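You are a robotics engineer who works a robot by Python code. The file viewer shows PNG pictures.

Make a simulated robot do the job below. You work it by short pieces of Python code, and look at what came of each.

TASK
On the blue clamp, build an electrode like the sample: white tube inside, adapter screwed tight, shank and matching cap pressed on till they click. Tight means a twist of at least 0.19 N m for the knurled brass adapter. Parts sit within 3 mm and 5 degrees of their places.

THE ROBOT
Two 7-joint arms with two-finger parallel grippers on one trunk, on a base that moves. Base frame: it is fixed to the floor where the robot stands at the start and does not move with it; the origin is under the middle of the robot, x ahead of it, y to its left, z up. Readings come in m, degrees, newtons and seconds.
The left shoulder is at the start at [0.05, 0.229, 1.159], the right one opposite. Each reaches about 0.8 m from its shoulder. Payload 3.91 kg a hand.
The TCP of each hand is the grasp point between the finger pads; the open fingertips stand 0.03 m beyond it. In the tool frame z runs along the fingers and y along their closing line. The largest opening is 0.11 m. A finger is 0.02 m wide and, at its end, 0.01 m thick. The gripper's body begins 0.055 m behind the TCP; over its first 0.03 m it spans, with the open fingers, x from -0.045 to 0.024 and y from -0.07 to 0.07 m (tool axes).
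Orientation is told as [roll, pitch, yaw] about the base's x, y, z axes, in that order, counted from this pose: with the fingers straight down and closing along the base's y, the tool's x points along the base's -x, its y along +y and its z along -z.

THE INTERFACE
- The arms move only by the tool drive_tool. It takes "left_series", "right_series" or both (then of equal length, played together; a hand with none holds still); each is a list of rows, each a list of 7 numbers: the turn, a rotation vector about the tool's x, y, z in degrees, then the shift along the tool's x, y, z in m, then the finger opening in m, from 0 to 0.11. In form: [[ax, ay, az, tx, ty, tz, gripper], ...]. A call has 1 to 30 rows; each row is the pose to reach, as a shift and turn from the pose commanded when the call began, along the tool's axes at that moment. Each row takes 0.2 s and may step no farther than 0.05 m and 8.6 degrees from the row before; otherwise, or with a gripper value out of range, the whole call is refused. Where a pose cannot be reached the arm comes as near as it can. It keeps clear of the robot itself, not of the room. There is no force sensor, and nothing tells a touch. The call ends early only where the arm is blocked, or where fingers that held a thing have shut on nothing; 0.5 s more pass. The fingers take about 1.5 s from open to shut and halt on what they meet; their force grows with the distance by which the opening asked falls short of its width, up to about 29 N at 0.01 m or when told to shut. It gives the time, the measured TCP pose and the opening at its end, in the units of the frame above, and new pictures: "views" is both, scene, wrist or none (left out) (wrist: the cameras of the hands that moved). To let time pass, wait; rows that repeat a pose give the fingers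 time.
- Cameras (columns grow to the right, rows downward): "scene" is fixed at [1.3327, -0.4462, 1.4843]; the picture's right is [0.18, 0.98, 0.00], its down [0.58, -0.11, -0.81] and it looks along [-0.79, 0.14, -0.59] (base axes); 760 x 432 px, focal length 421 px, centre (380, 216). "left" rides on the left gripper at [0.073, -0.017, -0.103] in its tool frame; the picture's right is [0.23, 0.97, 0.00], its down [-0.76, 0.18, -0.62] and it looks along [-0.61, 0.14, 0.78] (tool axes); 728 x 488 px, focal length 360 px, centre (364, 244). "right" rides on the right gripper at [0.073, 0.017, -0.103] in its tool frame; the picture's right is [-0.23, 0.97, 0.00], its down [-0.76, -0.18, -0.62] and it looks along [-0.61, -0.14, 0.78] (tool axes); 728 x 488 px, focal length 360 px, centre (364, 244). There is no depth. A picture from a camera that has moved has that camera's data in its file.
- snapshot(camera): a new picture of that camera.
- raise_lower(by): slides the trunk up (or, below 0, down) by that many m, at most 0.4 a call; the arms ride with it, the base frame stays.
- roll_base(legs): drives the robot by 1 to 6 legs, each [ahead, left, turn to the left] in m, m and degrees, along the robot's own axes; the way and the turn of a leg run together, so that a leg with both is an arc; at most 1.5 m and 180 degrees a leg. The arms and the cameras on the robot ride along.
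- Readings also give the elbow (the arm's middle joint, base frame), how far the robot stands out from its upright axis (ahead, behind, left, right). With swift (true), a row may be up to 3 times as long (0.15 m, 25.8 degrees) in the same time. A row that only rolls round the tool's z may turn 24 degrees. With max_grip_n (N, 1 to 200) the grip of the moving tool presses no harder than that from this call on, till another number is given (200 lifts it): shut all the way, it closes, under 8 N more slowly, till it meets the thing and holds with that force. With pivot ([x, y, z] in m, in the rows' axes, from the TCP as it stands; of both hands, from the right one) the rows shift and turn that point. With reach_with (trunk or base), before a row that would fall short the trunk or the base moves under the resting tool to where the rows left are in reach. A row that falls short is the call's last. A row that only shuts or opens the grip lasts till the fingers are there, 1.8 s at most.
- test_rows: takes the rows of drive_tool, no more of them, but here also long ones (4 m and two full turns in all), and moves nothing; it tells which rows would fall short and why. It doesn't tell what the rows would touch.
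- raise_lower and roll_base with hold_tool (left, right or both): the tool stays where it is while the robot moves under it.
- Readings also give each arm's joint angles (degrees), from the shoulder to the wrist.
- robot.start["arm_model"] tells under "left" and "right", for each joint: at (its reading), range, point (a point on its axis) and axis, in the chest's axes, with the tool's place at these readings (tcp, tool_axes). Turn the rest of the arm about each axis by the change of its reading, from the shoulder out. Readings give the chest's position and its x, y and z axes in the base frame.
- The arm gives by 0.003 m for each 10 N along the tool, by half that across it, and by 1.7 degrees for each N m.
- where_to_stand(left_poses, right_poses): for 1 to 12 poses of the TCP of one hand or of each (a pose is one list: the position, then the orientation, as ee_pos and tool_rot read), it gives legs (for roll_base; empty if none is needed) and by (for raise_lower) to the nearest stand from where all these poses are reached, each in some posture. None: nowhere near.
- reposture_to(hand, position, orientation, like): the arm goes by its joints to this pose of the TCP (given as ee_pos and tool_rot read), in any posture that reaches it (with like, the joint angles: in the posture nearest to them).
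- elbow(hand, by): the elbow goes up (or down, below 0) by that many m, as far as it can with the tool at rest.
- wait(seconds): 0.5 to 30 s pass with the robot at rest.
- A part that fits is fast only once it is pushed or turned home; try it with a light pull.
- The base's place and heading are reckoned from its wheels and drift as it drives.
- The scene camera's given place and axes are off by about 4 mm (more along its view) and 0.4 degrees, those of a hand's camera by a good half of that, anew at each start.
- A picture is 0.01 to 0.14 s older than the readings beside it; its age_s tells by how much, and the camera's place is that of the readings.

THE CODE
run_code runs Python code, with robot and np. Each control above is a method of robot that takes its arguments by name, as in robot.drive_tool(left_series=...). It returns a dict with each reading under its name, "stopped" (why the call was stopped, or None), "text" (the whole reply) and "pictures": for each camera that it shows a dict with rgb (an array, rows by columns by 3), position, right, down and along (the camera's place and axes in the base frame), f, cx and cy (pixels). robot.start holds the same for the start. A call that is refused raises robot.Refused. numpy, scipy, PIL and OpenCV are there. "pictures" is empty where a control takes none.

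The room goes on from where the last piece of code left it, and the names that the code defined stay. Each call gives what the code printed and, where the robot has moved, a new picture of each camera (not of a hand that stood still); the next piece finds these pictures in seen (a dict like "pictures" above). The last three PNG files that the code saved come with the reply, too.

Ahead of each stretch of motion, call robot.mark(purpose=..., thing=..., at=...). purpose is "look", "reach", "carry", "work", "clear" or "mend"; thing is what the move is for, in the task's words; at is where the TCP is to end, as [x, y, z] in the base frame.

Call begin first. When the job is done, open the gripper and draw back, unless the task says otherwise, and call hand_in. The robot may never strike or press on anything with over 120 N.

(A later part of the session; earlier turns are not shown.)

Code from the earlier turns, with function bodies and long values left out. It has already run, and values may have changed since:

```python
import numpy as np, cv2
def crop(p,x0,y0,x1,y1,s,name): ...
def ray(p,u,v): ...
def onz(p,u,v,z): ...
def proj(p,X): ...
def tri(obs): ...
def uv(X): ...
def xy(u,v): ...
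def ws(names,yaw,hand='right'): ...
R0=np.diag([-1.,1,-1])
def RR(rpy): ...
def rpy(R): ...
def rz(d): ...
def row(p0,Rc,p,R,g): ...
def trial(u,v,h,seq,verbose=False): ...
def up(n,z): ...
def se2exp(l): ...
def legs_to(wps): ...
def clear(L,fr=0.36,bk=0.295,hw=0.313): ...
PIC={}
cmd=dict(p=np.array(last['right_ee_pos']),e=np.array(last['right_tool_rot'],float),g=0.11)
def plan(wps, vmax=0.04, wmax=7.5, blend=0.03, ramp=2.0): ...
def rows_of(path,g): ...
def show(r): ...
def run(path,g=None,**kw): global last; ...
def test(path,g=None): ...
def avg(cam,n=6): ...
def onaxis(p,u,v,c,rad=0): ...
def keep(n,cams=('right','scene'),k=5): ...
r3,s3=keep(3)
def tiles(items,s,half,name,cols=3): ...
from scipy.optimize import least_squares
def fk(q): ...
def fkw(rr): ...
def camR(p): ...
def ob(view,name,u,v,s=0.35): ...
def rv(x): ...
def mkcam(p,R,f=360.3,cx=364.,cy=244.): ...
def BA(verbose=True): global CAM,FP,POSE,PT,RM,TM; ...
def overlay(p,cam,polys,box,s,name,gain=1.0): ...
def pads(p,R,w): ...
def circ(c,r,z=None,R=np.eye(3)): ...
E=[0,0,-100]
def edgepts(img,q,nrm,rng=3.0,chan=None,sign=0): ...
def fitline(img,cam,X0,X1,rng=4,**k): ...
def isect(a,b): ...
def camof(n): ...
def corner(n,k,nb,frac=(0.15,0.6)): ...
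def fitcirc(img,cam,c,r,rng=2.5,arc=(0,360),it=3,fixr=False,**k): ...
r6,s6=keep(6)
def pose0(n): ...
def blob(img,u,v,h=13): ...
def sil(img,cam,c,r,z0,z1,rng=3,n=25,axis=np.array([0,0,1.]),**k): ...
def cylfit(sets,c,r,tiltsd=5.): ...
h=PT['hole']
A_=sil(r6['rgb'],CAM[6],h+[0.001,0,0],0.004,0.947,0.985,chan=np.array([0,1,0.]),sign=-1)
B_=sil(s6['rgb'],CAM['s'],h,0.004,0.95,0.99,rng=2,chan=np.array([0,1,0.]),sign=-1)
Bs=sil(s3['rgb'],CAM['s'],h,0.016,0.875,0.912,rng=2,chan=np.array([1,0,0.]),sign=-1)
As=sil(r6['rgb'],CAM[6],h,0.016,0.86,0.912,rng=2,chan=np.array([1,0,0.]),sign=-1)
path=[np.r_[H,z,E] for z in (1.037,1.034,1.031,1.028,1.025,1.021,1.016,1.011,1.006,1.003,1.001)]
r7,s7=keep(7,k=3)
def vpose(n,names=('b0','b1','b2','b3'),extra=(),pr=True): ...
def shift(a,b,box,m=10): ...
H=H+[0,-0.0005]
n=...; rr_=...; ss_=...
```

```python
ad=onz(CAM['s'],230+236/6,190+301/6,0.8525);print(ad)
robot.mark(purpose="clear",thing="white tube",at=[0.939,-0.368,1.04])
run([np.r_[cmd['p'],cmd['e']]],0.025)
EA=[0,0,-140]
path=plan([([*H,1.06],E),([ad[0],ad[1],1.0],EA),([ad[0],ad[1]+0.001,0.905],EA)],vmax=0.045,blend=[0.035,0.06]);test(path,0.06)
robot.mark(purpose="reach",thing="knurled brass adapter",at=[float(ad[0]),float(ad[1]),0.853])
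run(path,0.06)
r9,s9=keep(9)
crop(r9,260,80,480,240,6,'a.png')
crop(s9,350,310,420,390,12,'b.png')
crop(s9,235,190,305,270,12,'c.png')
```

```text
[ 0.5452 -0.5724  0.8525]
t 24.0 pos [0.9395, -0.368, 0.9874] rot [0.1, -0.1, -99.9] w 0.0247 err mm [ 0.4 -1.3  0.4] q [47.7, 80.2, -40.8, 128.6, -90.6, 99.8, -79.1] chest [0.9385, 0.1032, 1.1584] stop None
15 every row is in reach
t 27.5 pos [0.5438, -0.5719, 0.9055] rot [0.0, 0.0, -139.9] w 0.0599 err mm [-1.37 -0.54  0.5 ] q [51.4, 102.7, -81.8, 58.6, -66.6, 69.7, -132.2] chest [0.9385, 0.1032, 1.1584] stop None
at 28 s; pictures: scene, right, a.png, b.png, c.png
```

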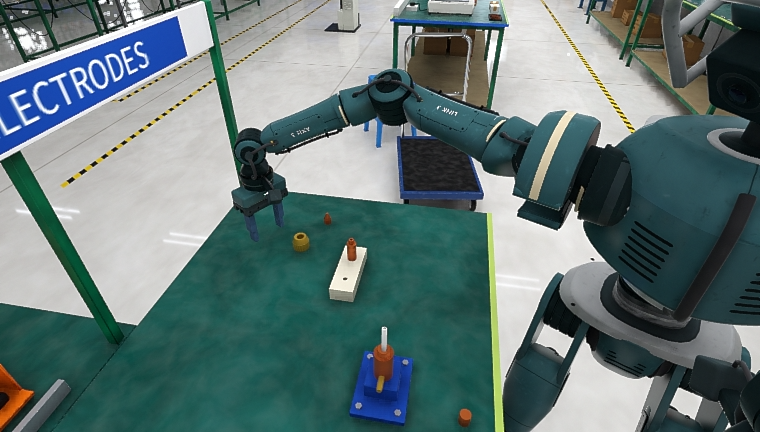

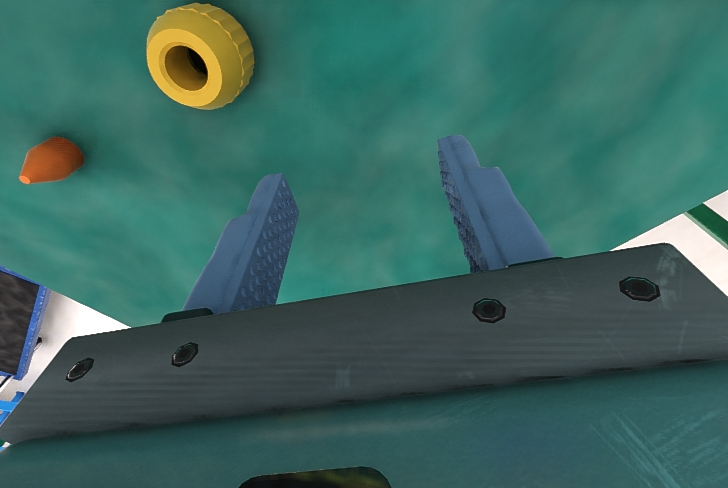

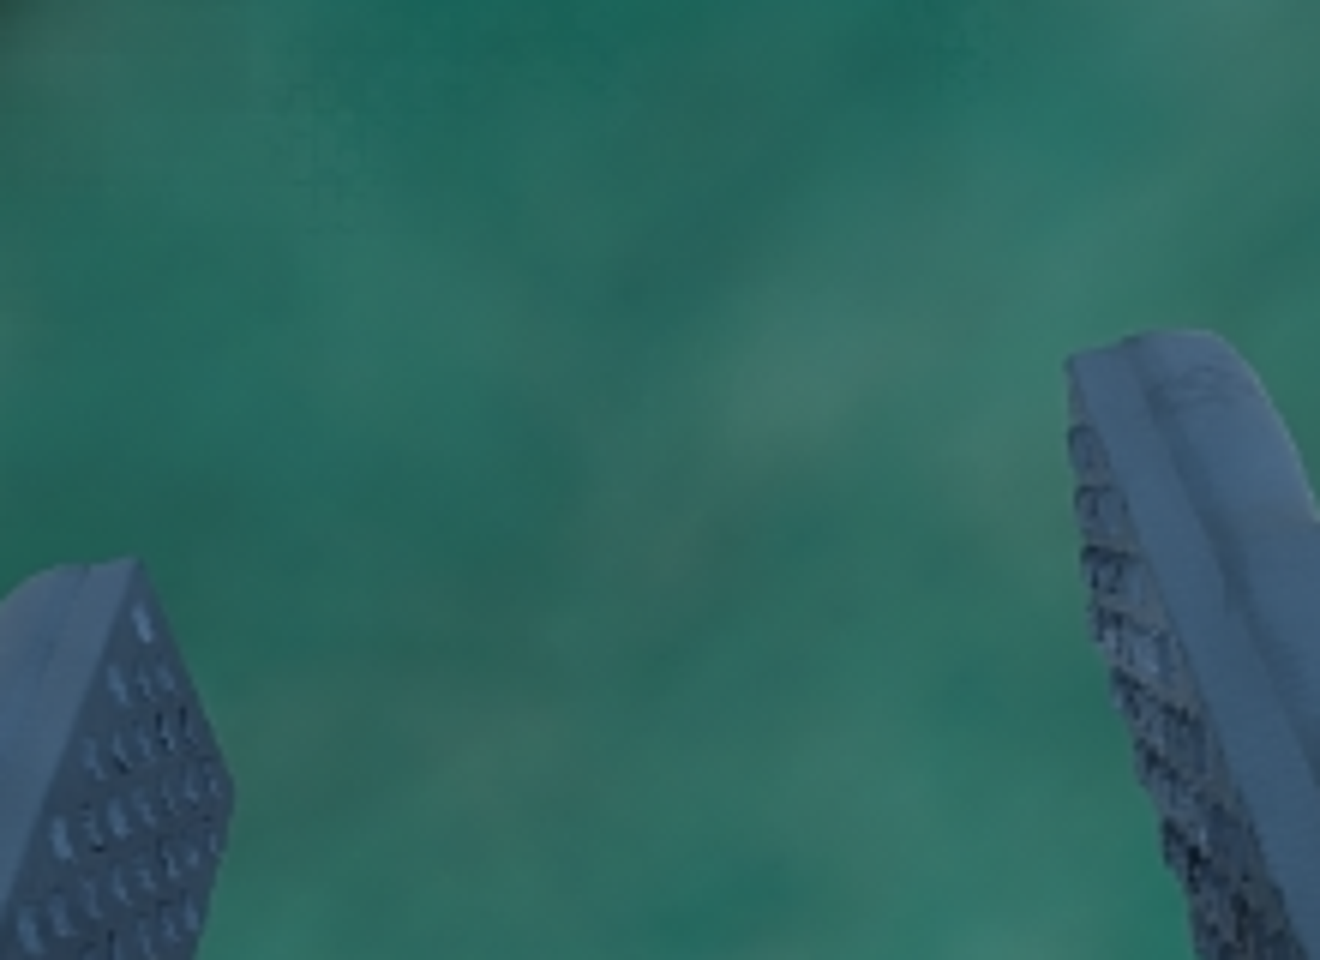

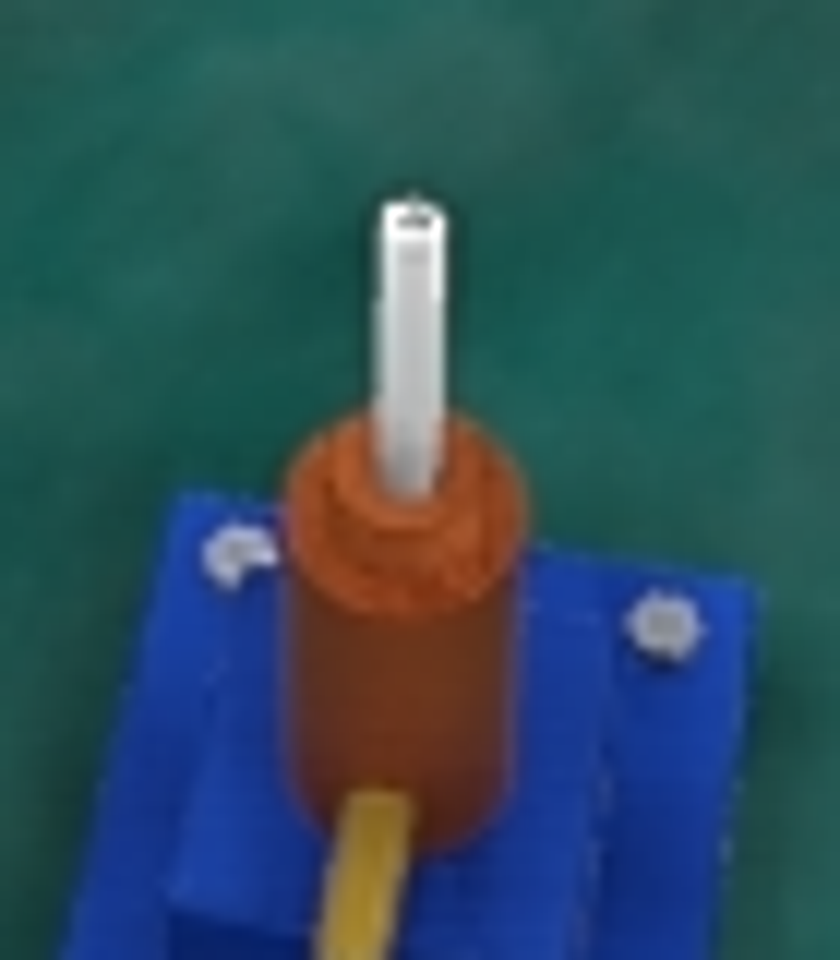

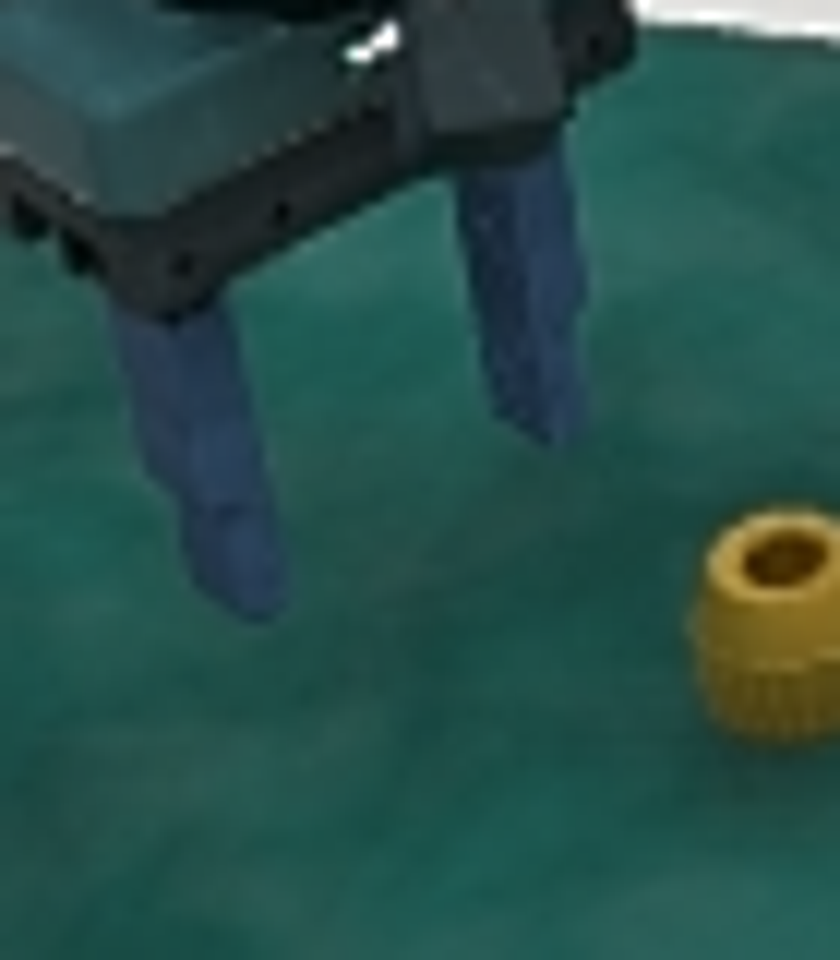

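```python
c9=camof(9)
print(tri([(CAM['s'],235+785/12,190+558/12),(c9,186,69)]))
print('cap',proj(c9,PT['cap']))
sn=avg('scene',2)
d=np.abs(sn['rgb']-s9['rgb']).sum(2);print('still moving?',d[225:260,280:320].max())
crop(r9,135,0,265,120,9,'a.png');crop(r9,10,125,100,195,12,'b.png')
tiles([(PIC[8]['pics']['scene'],305,245),(s9,305,245)],5,65,'c.png')
```

```text
(array([ 0.5472, -0.4974,  0.8583]), [array([ 1. , -0.8]), array([ 8.3, -0.5])])
cap [ 24.3528 179.8459]
still moving? 5.199999999999989
at 28 s; pictures: a.png, b.png, c.png
```

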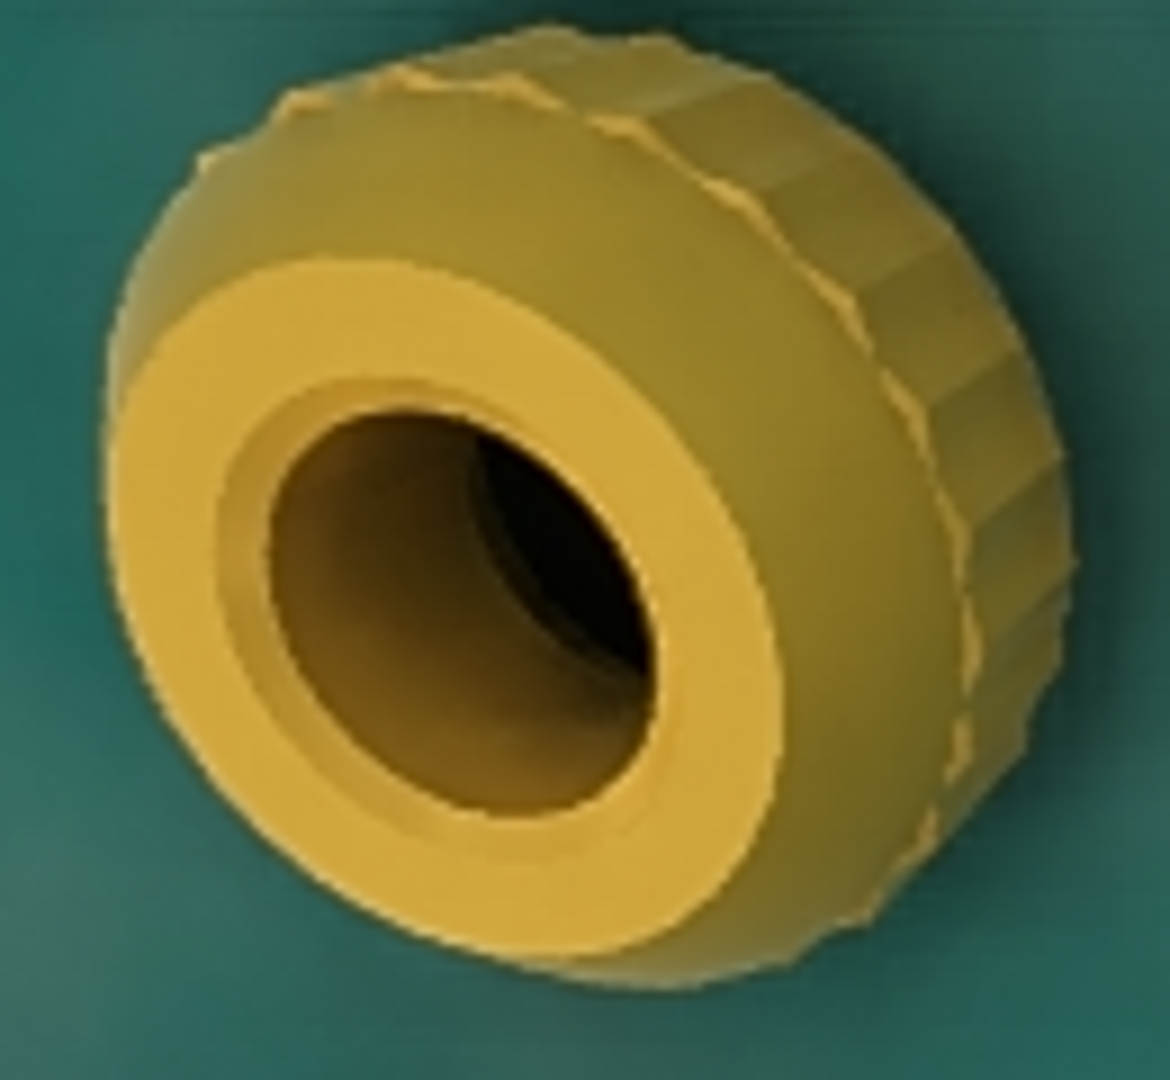

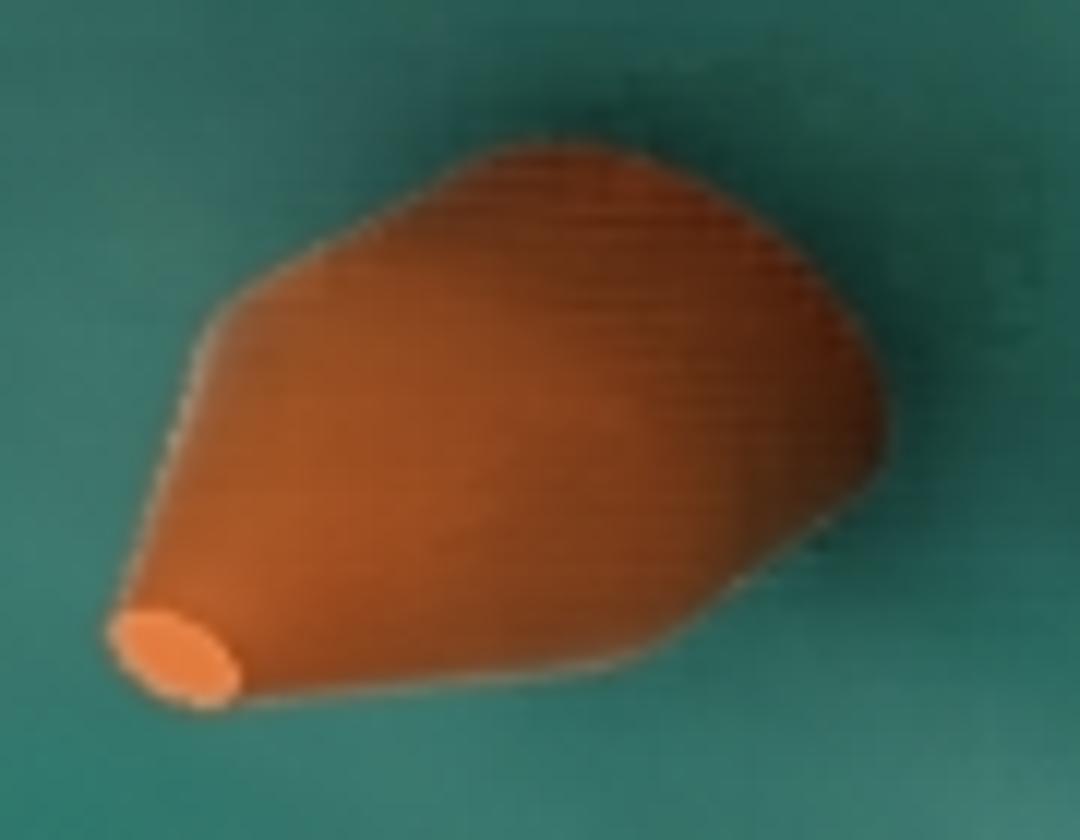

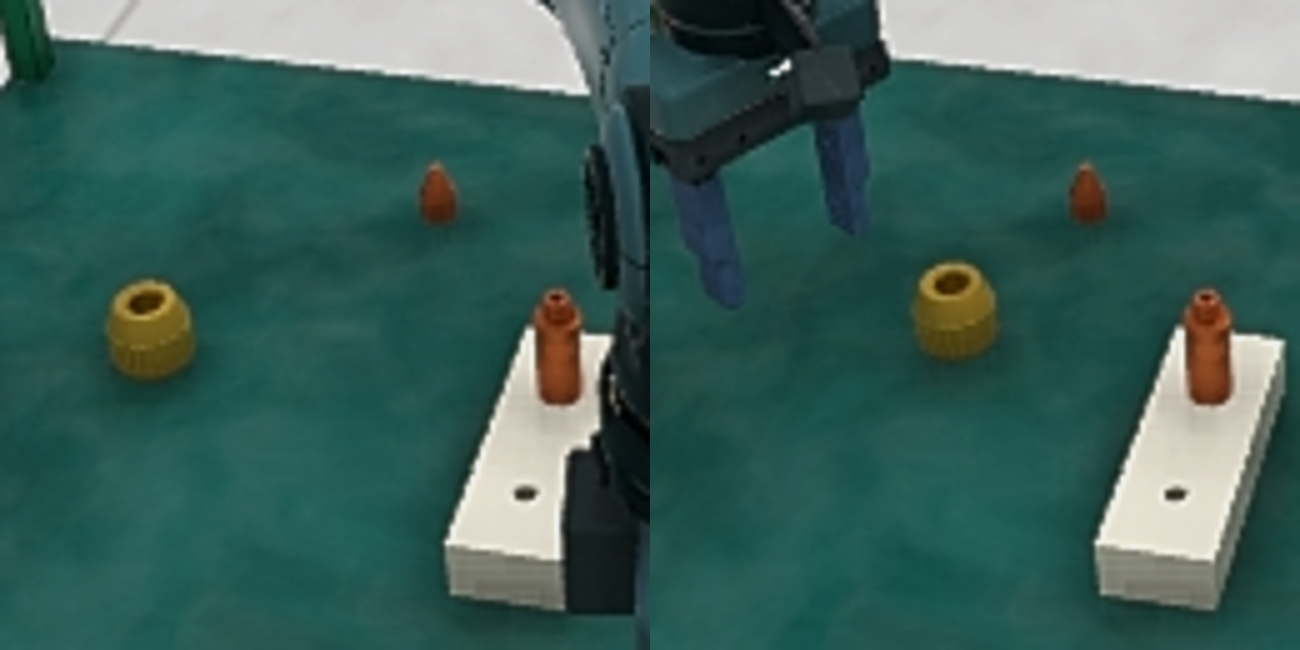

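```python
for z in (0.850,0.852,0.854,0.856):
    c=onz(c9,135+450/9,615/9,z);c,rad,e=fitcirc(r9['rgb'],c9,c,0.013,rng=4);print(z,c,rad,e,proj(CAM['s'],c))
# one knurl ridge: top and foot
foot=onz(c9,135+1060/9,455/9,0.8203);print('foot',foot,'top',onaxis(c9,135+972/9,527/9,foot))
foot2=onz(c9,135+1018/9,345/9,0.8203);print('foot',foot2,'top',onaxis(c9,135+925/9,410/9,foot2))
F=np.array([onz(c9,135+u/9,v/9,0.8203)[:2] for u,v in [(553,22),(665,37),(770,77),(868,146),(952,235),(1018,345),(1060,455),(1079,563),(1066,665),(1026,748)]])
s=least_squares(lambda x:np.linalg.norm(F-x[:2],axis=1)-x[2],[0.547,-0.497,0.02]);print(s.x,s.fun*1000)
ob(9,'cap',10+175/12,125+658/12,0.2)
crop(s9,285,225,315,255,30,'a.png')
```

```text
0.85 [ 0.5416 -0.4918  0.85  ] 0.014405447539992441 0.045698396274794106 [304.0898 236.7072]
0.852 [ 0.5424 -0.4924  0.852 ] 0.014216748904738018 0.05135748111851601 [303.7491 236.2996]
0.854 [ 0.5433 -0.4931  0.854 ] 0.014033602982868666 0.047877051002792825 [303.4076 235.89  ]
0.856 [ 0.5441 -0.4937  0.856 ] 0.01384991548528064 0.04964951585010535 [303.0638 235.4787]
foot [ 0.5521 -0.5091  0.8203] top [ 0.5522 -0.5091  0.8372]
foot [ 0.556  -0.5058  0.8203] top [ 0.556  -0.5058  0.8372]
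[ 0.5416 -0.492   0.0201] [ 0.0554 -0.0394  0.0364 -0.0145 -0.0345 -0.1379 -0.0265  0.2227  0.1271
 -0.1888]
at 28 s; pictures: a.png
```

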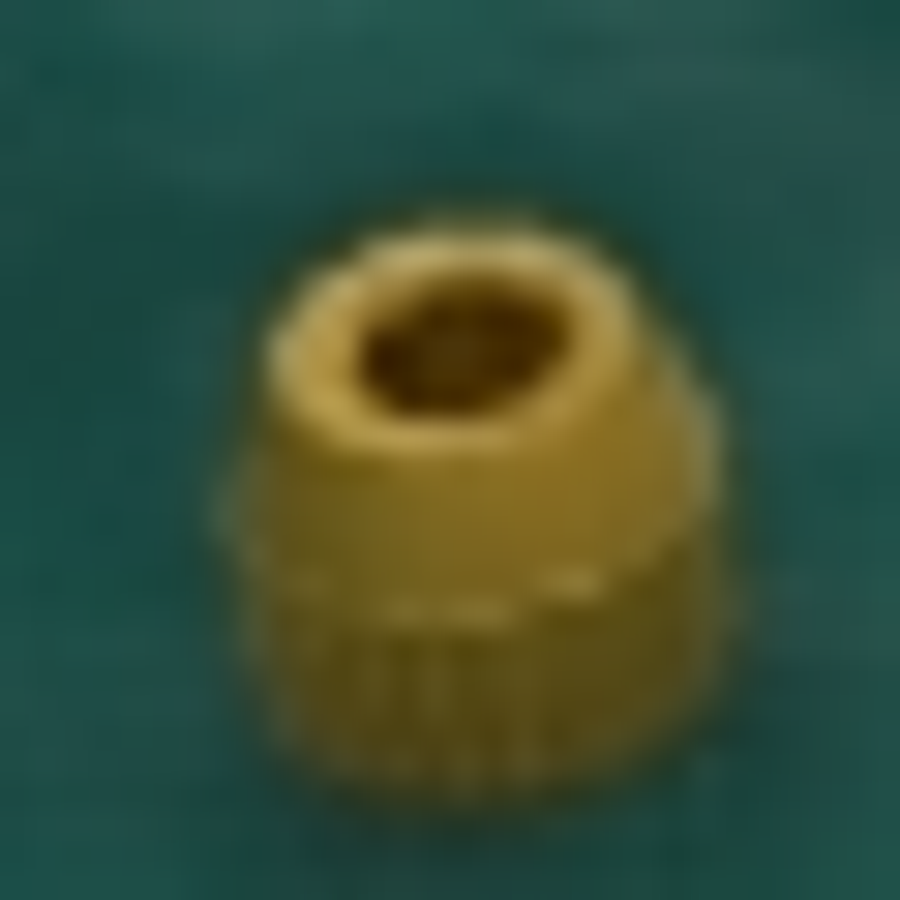

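```python
for i in range(3):
    a=robot.snapshot(camera='right');b=robot.snapshot(camera='scene')
    print(a.get('time'),a['pictures']['right']['age_s'],b['pictures']['scene']['age_s'],shift(r9,a['pictures']['right'],(150,40,230,100),30),shift(s9,b['pictures']['scene'],(290,228,312,254),10))
overlay(s9,CAM['s'],pads(*pose0(9),0.06)+[circ([0.5416,-0.492,0.85],0.0144),circ([0.5416,-0.492,0.8203],0.02),circ(PT['cap'],0.002),circ(PT['shank'],0.003)],(235,195,365,275),9,'a.png')
print(c9,r9['position'])
print(proj(c9,np.array([0.5416,-0.492,0.85])),onz(CAM['s'],300.3,236.5,0.85))
```

```text
None 0.034 0.052 (np.float64(0.0), np.float64(0.0), 0.9998258948326111) (np.float64(0.0), np.float64(0.0), 0.9996623396873474)
None 0.034 0.052 (np.float64(0.0), np.float64(0.0), 0.9998360276222229) (np.float64(0.0), np.float64(0.0), 0.999660074710846)
None 0.034 0.052 (np.float64(0.0), np.float64(0.0), 0.9998391270637512) (np.float64(0.0), np.float64(0.0), 0.9996899366378784)
{'position': array([ 0.6062, -0.5403,  1.0062]), 'right': array([ 0.4532, -0.8914, -0.0044]), 'down': array([-0.6954, -0.3567,  0.6239]), 'along': array([-0.5577, -0.2797, -0.7815]), 'f': 360.3, 'cx': 364.0, 'cy': 244.0} [ 0.6101 -0.5355  1.0067]
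[185.5527  70.2229] [ 0.5394 -0.5007  0.85  ]
at 28 s; pictures: a.png
```

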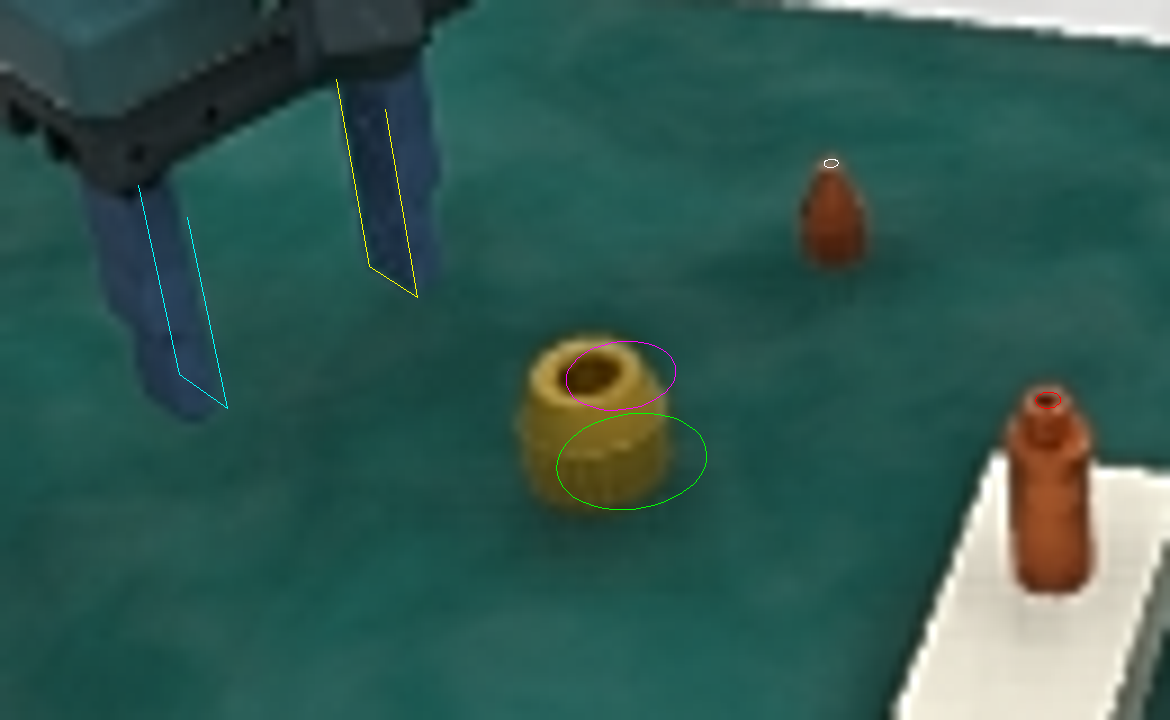

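```python
robot.mark(purpose="look",thing="knurled brass adapter",at=[float(x) for x in cmd['p']])
last=robot.wait(seconds=0.5);show(last)
r10,s10=keep(10,k=3)
print(shift(s9,s10,(290,228,312,254),20))
crop(r10,0,0,300,200,4,'a.png');crop(s10,235,195,365,275,9,'b.png')
```

```text
t 28.2 pos [0.544, -0.5719, 0.906] rot [0.0, 0.0, -139.9] w 0.0599 err mm [-1.17 -0.54  1.  ] q [51.4, 102.8, -81.7, 58.7, -66.7, 69.8, -132.2] chest [0.9385, 0.1033, 1.1584] stop None
(np.float64(3.3999999999999986), np.float64(-0.3999999999999986), 0.9750831723213196)
at 28 s; pictures: scene, a.png, b.png
```

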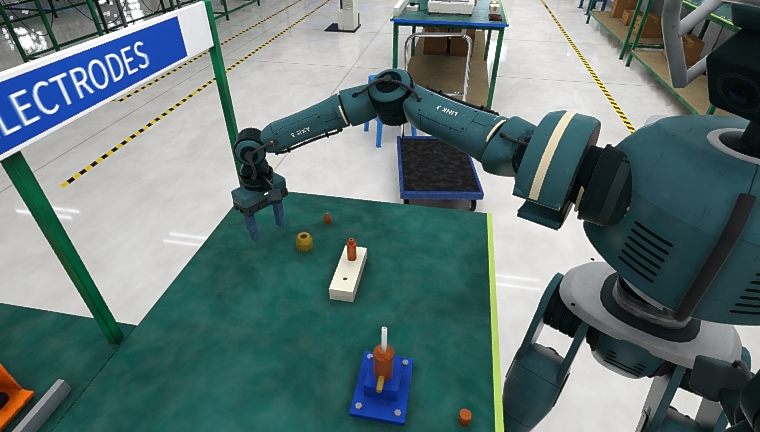

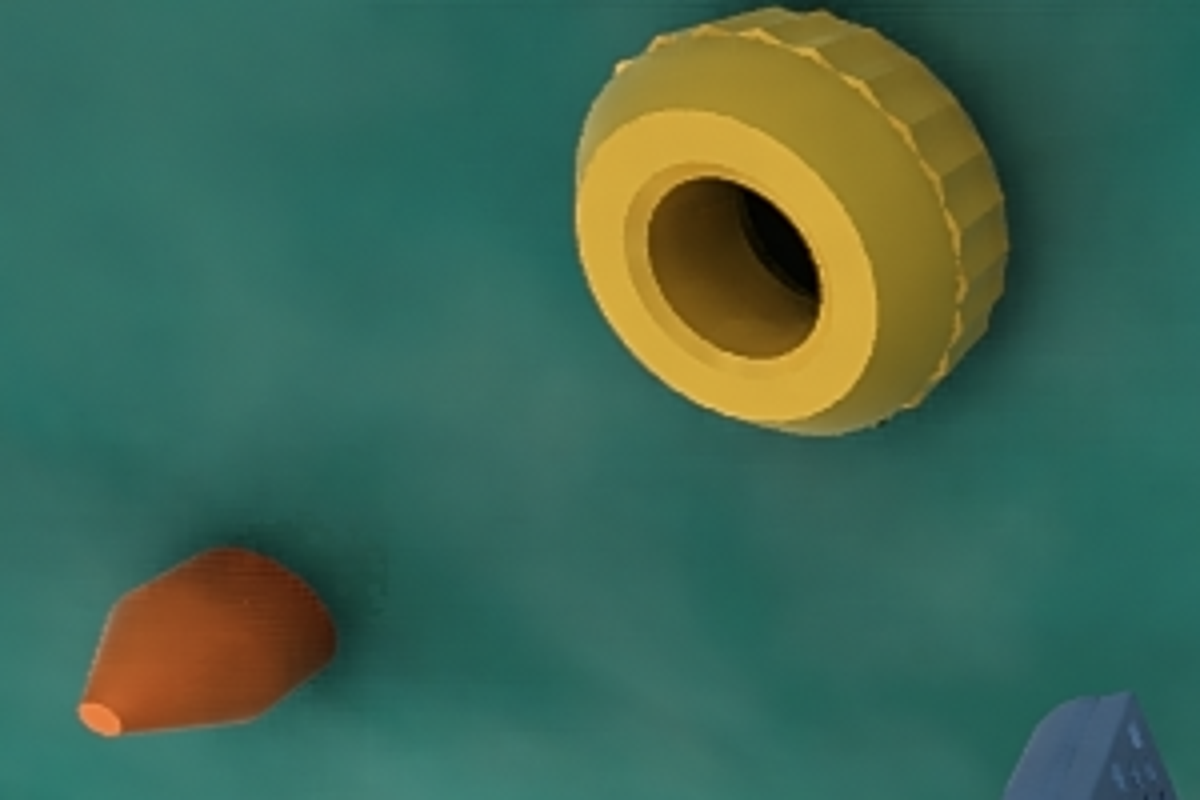

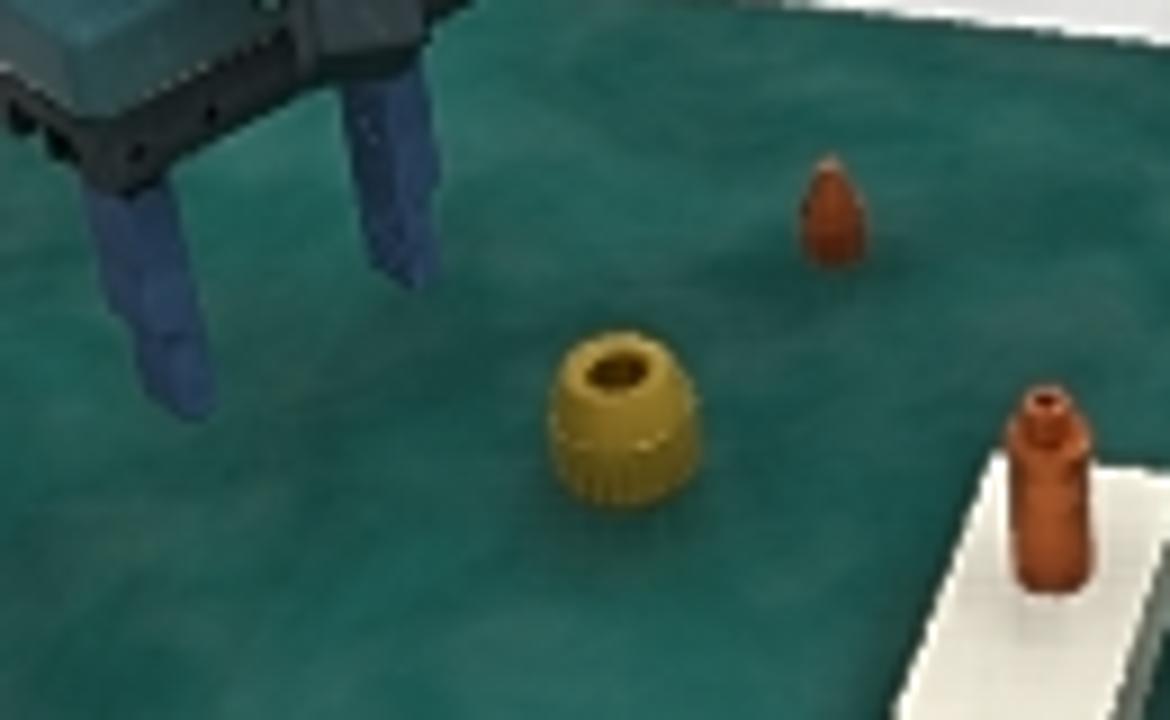

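```python
c10=camof(10)
c,rad,e=fitcirc(r10['rgb'],c10,onz(c10,728/4,268/4,0.8515),0.014,rng=4);print(c,rad,e,proj(CAM['s'],c))
off=np.mean([pose0(9)[0],pose0(10)[0]],0)-cmd['p'];print(off)
if np.linalg.norm(proj(CAM['s'],c)-[303.7,236.1])<1.2:
    tg=c[:2]-off[:2]*0.8
    robot.mark(purpose="reach",thing="knurled brass adapter",at=[float(c[0]),float(c[1]),0.853])
    run(plan([([*tg,0.902],EA),([*tg,0.853],EA)],vmax=0.025,blend=0.02),0.06)
    r11,s11=keep(11,k=3)
    c11=camof(11);c2,rad,e=fitcirc(r11['rgb'],c11,c,0.014,rng=5);p,R=pose0(11);print(c2,rad,e,'in tool',R.T@(c2-p))
    crop(r11,260,110,480,280,6,'a.png')
```

```text
[ 0.5419 -0.4909  0.8515] 0.014298666237097685 0.03765849703448243 [304.4167 236.2626]
[-0.0017 -0.     -0.    ]
t 29.9 pos [0.5431, -0.4919, 0.8541] rot [-0.1, 0.1, -139.9] w 0.0599 err mm [-0.21 -1.    1.1 ] q [53.7, 112.5, -98.1, 79.4, -64.5, 53.1, -127.3] chest [0.9384, 0.1037, 1.1591] stop None
[ 0.5413 -0.4928  0.8515] 0.014520552456794391 0.0525774108098398 in tool [-0.0017 -0.0004  0.0016]
at 30 s; pictures: scene, right, a.png
```

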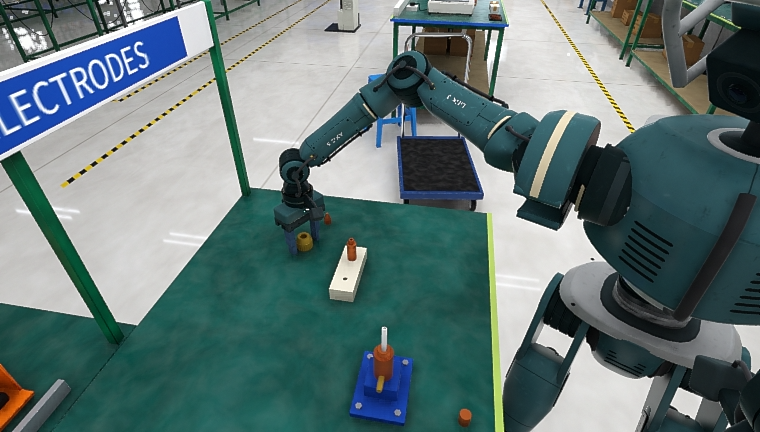

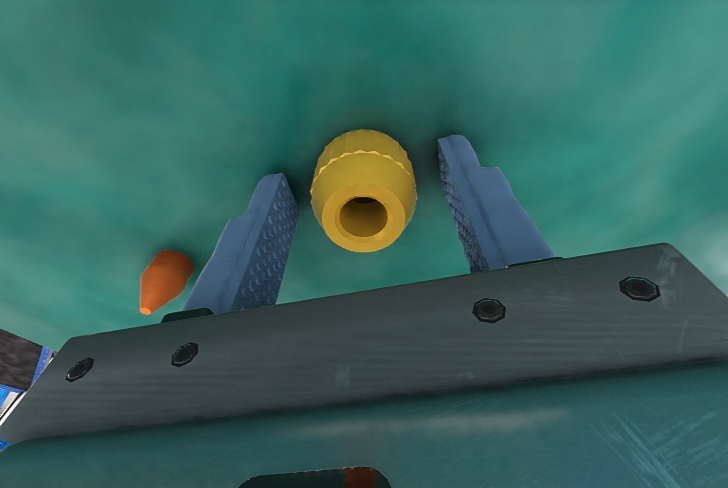

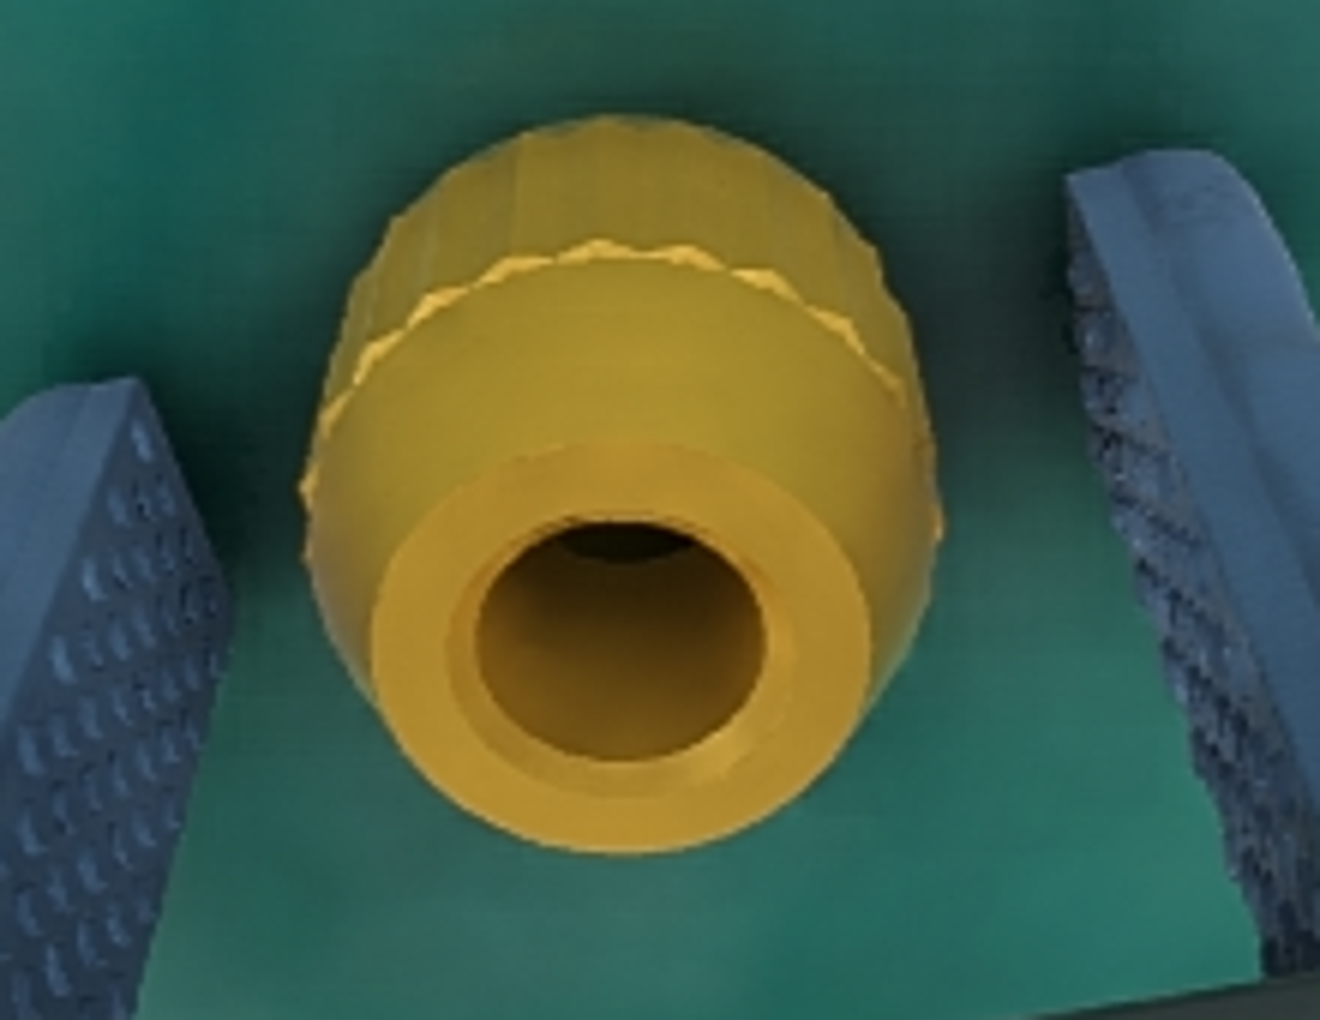

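```python
ob(10,'ad',*proj(c10,c),0.15);ob(11,'ad',*proj(c11,c2),0.15);ob('s','ad',235+616/9,195+369/9,0.4)
for n_,im in ((10,r10),(11,r11)):
    cc,rad,e=fitcirc(im['rgb'],camof(n_),onz(camof(n_),*((25,179.8) if n_==10 else (145,311)),0.851),0.002,rng=2);print(cc,rad,e);ob(n_,'cap',*proj(camof(n_),cc),0.2)
for n_ in (7,8):
    for k,u,v,s_ in PIC[n_]['obs']: ob(n_,k,u,v,0.2)
BA(verbose=['hole','shank','cap','ad','Ab'])
for n_,im in ((10,r10),(11,r11)):
    print(fitcirc(im['rgb'],CAM[n_],PT['ad'],0.0142,rng=2))
p,R=POSE[11];print('in tool',R.T@(PT['ad']-p))
for z in (0.836,0.838): print(fitcirc(r11['rgb'],CAM[11],[*PT['ad'][:2],z],0.0192,rng=3,arc=(-50,100),chan=np.array([1,0,0.]),sign=1),fitcirc(r10['rgb'],CAM[10],[*PT['ad'][:2],z],0.0192,rng=3,arc=(-110,30),chan=np.array([1,0,0.]),sign=1))
overlay(r11,CAM[11],[circ(PT['ad'],0.0142),circ(PT['ad'],0.02,0.8372),circ(PT['ad'],0.02,0.8203)]+pads(p,R,0.06),(260,110,480,280),6,'a.png')
```

```text
[ 0.4554 -0.431   0.851 ] 0.0022745622486460724 0.045293368917785015
[ 0.4552 -0.4304  0.851 ] 0.0022985356156294944 0.06231026992097055
chi2 47.4 dof 139
TM [ 0.0682  0.0165 -0.1015] [0.3543 0.1611 1.1726] rot [0.1958 0.0612 0.0305] scene [ 5.7538  1.209   3.1664  0.3922 -0.1161  0.8488] finger [-0.3849  0.9567 -0.9829]
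 view 1 [ 0.16 -0.23 -0.01 -0.02 -0.01  0.02] [ 0.8956 -0.3101  1.2145]
 view 2 [-0.18 -0.   -0.   -0.01  0.01 -0.  ] [ 0.8543 -0.3284  1.1799]
 view 3 [ 0.06  0.23  0.1  -0.   -0.01 -0.  ] [ 0.691  -0.4034  0.9752]
 view 4 [-0.15  0.16  0.24 -0.   -0.01 -0.04] [ 0.6972 -0.4088  0.9227]
 view 5 [ 0.02  0.04 -0.18  0.02  0.01  0.03] [ 0.6972 -0.4086  0.9236]
 view 6 [ 0.28  0.21 -0.03  0.02 -0.03 -0.01] [ 0.9398 -0.3696  1.0381]
 view 7 [-0.07 -0.22  0.04 -0.01  0.   -0.01] [ 0.9395 -0.3679  1.0007]
 view 8 [-0.24  0.03 -0.11  0.    0.01  0.02] [ 0.9395 -0.3679  0.9914]
 view 9 [-0.06  0.19  0.19  0.01  0.01 -0.  ] [ 0.5434 -0.5713  0.9049]
 view 10 [ 0.22 -0.01  0.03  0.    0.   -0.01] [ 0.5436 -0.5713  0.9052]
 view 11 [-0.05 -0.38 -0.3  -0.01 -0.01  0.01] [ 0.5428 -0.4924  0.8528]
  Ab [ 0.7378 -0.3971  0.8204] [0.27 0.33 1.45]
  ad [ 0.5436 -0.492   0.855 ] [0.35 0.28 1.3 ]
  cap [ 0.4554 -0.4307  0.8509] [0.46 0.35 1.31]
  hole [ 0.9393 -0.3687  0.9297] [0.24 0.37 1.2 ]
  shank [ 0.6348 -0.3866  0.9045] [0.46 0.33 1.31]
(array([ 0.5436, -0.492 ,  0.855 ]), np.float64(0.013990123881932055), np.float64(0.03683237687308871))
(array([ 0.5436, -0.492 ,  0.855 ]), np.float64(0.013994079247077918), np.float64(0.04632266373311822))
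in tool [ 0.0009  0.0003 -0.0022]
(array([ 0.5456, -0.4906,  0.836 ]), np.float64(0.01752477634211268), np.float64(0.16964791402666535)) (array([ 0.5439, -0.4921,  0.836 ]), np.float64(0.018827791913954544), np.float64(0.3450965389372058))
(array([ 0.5449, -0.4904,  0.838 ]), np.float64(0.01751746477967401), np.float64(0.2519080752125813)) (array([ 0.5454, -0.4924,  0.838 ]), np.float64(0.017770540523368412), np.float64(0.422371026437073))
at 30 s; pictures: a.png
```

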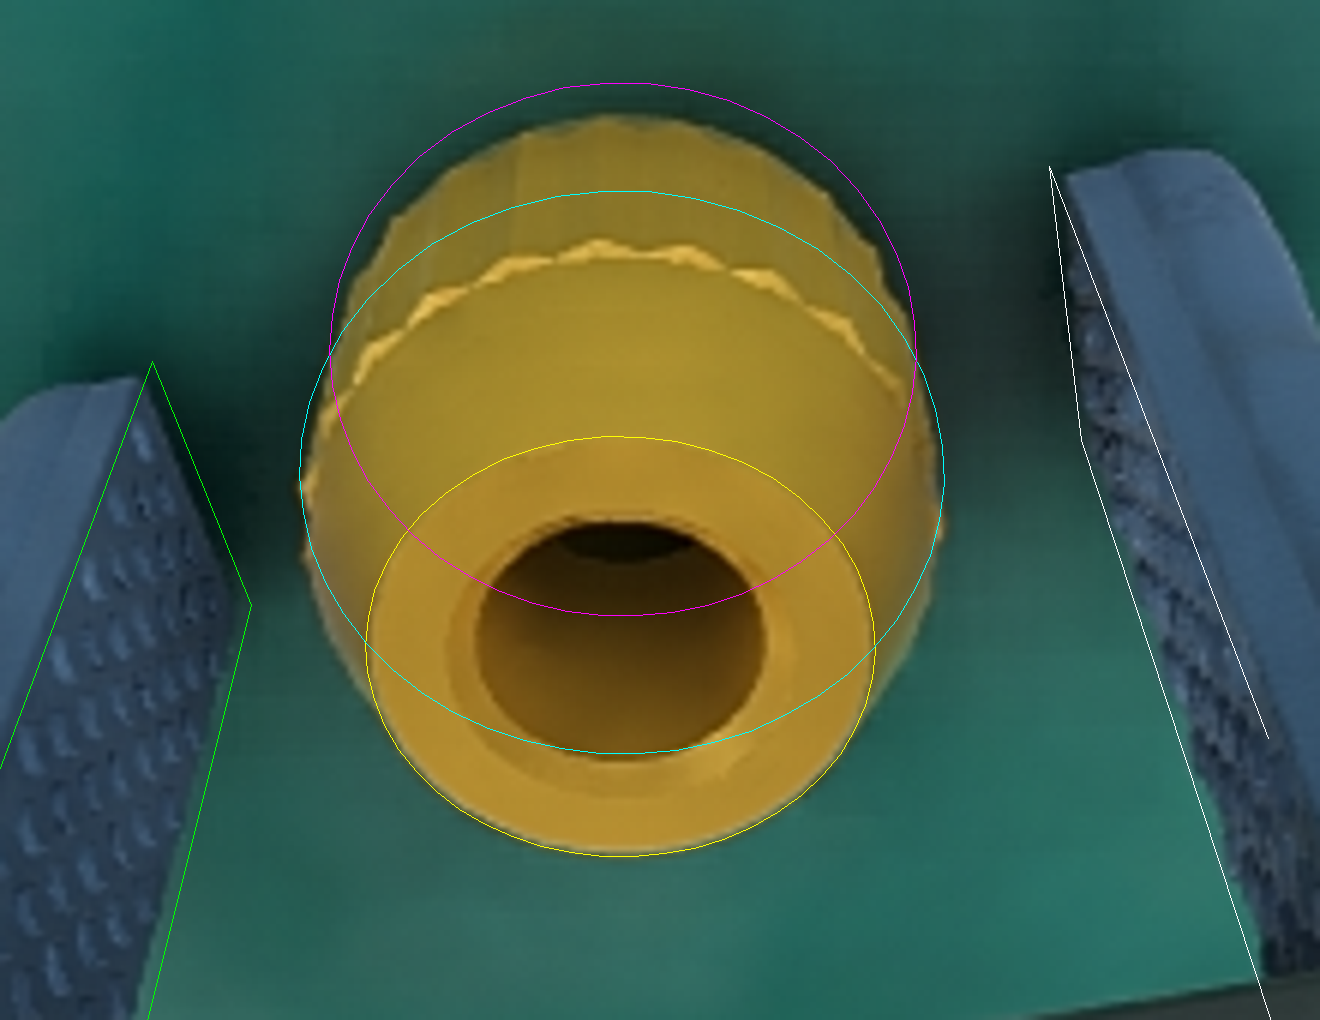

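```python
pp=cmd['p']+[0.0008,0.0004,0]
run([np.r_[pp,EA]]*2,[0.055,0.0],max_grip_n=15)
r12,s12=keep(12,k=2)
TC=mkcam(R0@TM,R0@RM)   # camera in an upright frame at the TCP (x forward, y = tool y, z up)
print(fitcirc(r12['rgb'],TC,[0,0,0.0022],0.014,rng=4))
if 0.033<last['right_width']<0.042:
    ES=[0,0,-25];H=np.array([0.9392,-0.3672])
    path=plan([([*pp[:2],0.98],EA),([*H,1.07],ES),([*H,1.02],ES)],vmax=0.04,wmax=8.2,blend=[0.06,0.04]);test(path)
    robot.mark(purpose="carry",thing="knurled brass adapter",at=[0.9393,-0.3687,1.02])
    r=run(path);print([l for l in r['text'].split('\n') if 'allow' in l])
    r13,s13=keep(13,k=3);vpose(13)
    print(fitcirc(r13['rgb'],TC,[0,0,0.0022],0.014,rng=4))
    crop(r13,250,20,480,280,5,'a.png');crop(s13,340,280,430,380,10,'b.png')
```

```text
t 31.5 pos [0.5446, -0.4924, 0.8527] rot [-0.1, 0.0, -139.9] w 0.037 err mm [ 0.49 -1.9  -0.3 ] q [53.5, 112.6, -98.0, 79.7, -64.6, 52.9, -127.0] chest [0.9384, 0.1038, 1.1591] stop None
(array([ 0.0004, -0.    ,  0.0022]), np.float64(0.014026303664030343), np.float64(0.034914845686122575))
20 every row is in reach
t 36.0 pos [0.9399, -0.3667, 1.0209] rot [-0.2, 0.0, -25.1] w 0.037 err mm [0.7 0.5 0.9] q [49.4, 77.8, -34.8, 127.8, -87.0, 106.9, -152.8] chest [0.9385, 0.1036, 1.1592] stop None
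["right joints allow a turn about the tool's z of: [320.0, -20.0]"]
view 13 ['b1', 'b2'] chi 1.7 p [ 0.9401 -0.368   1.02  ] minus cmd mm [ 0.94 -0.79  0.05] rpy [ -0.14   0.09 -25.11] fk [ 0.9401 -0.3676  1.0197]
(array([0.0004, 0.    , 0.0022]), np.float64(0.014011638537990406), np.float64(0.03917251060891136))
at 36 s; pictures: scene, right, a.png, b.png
```

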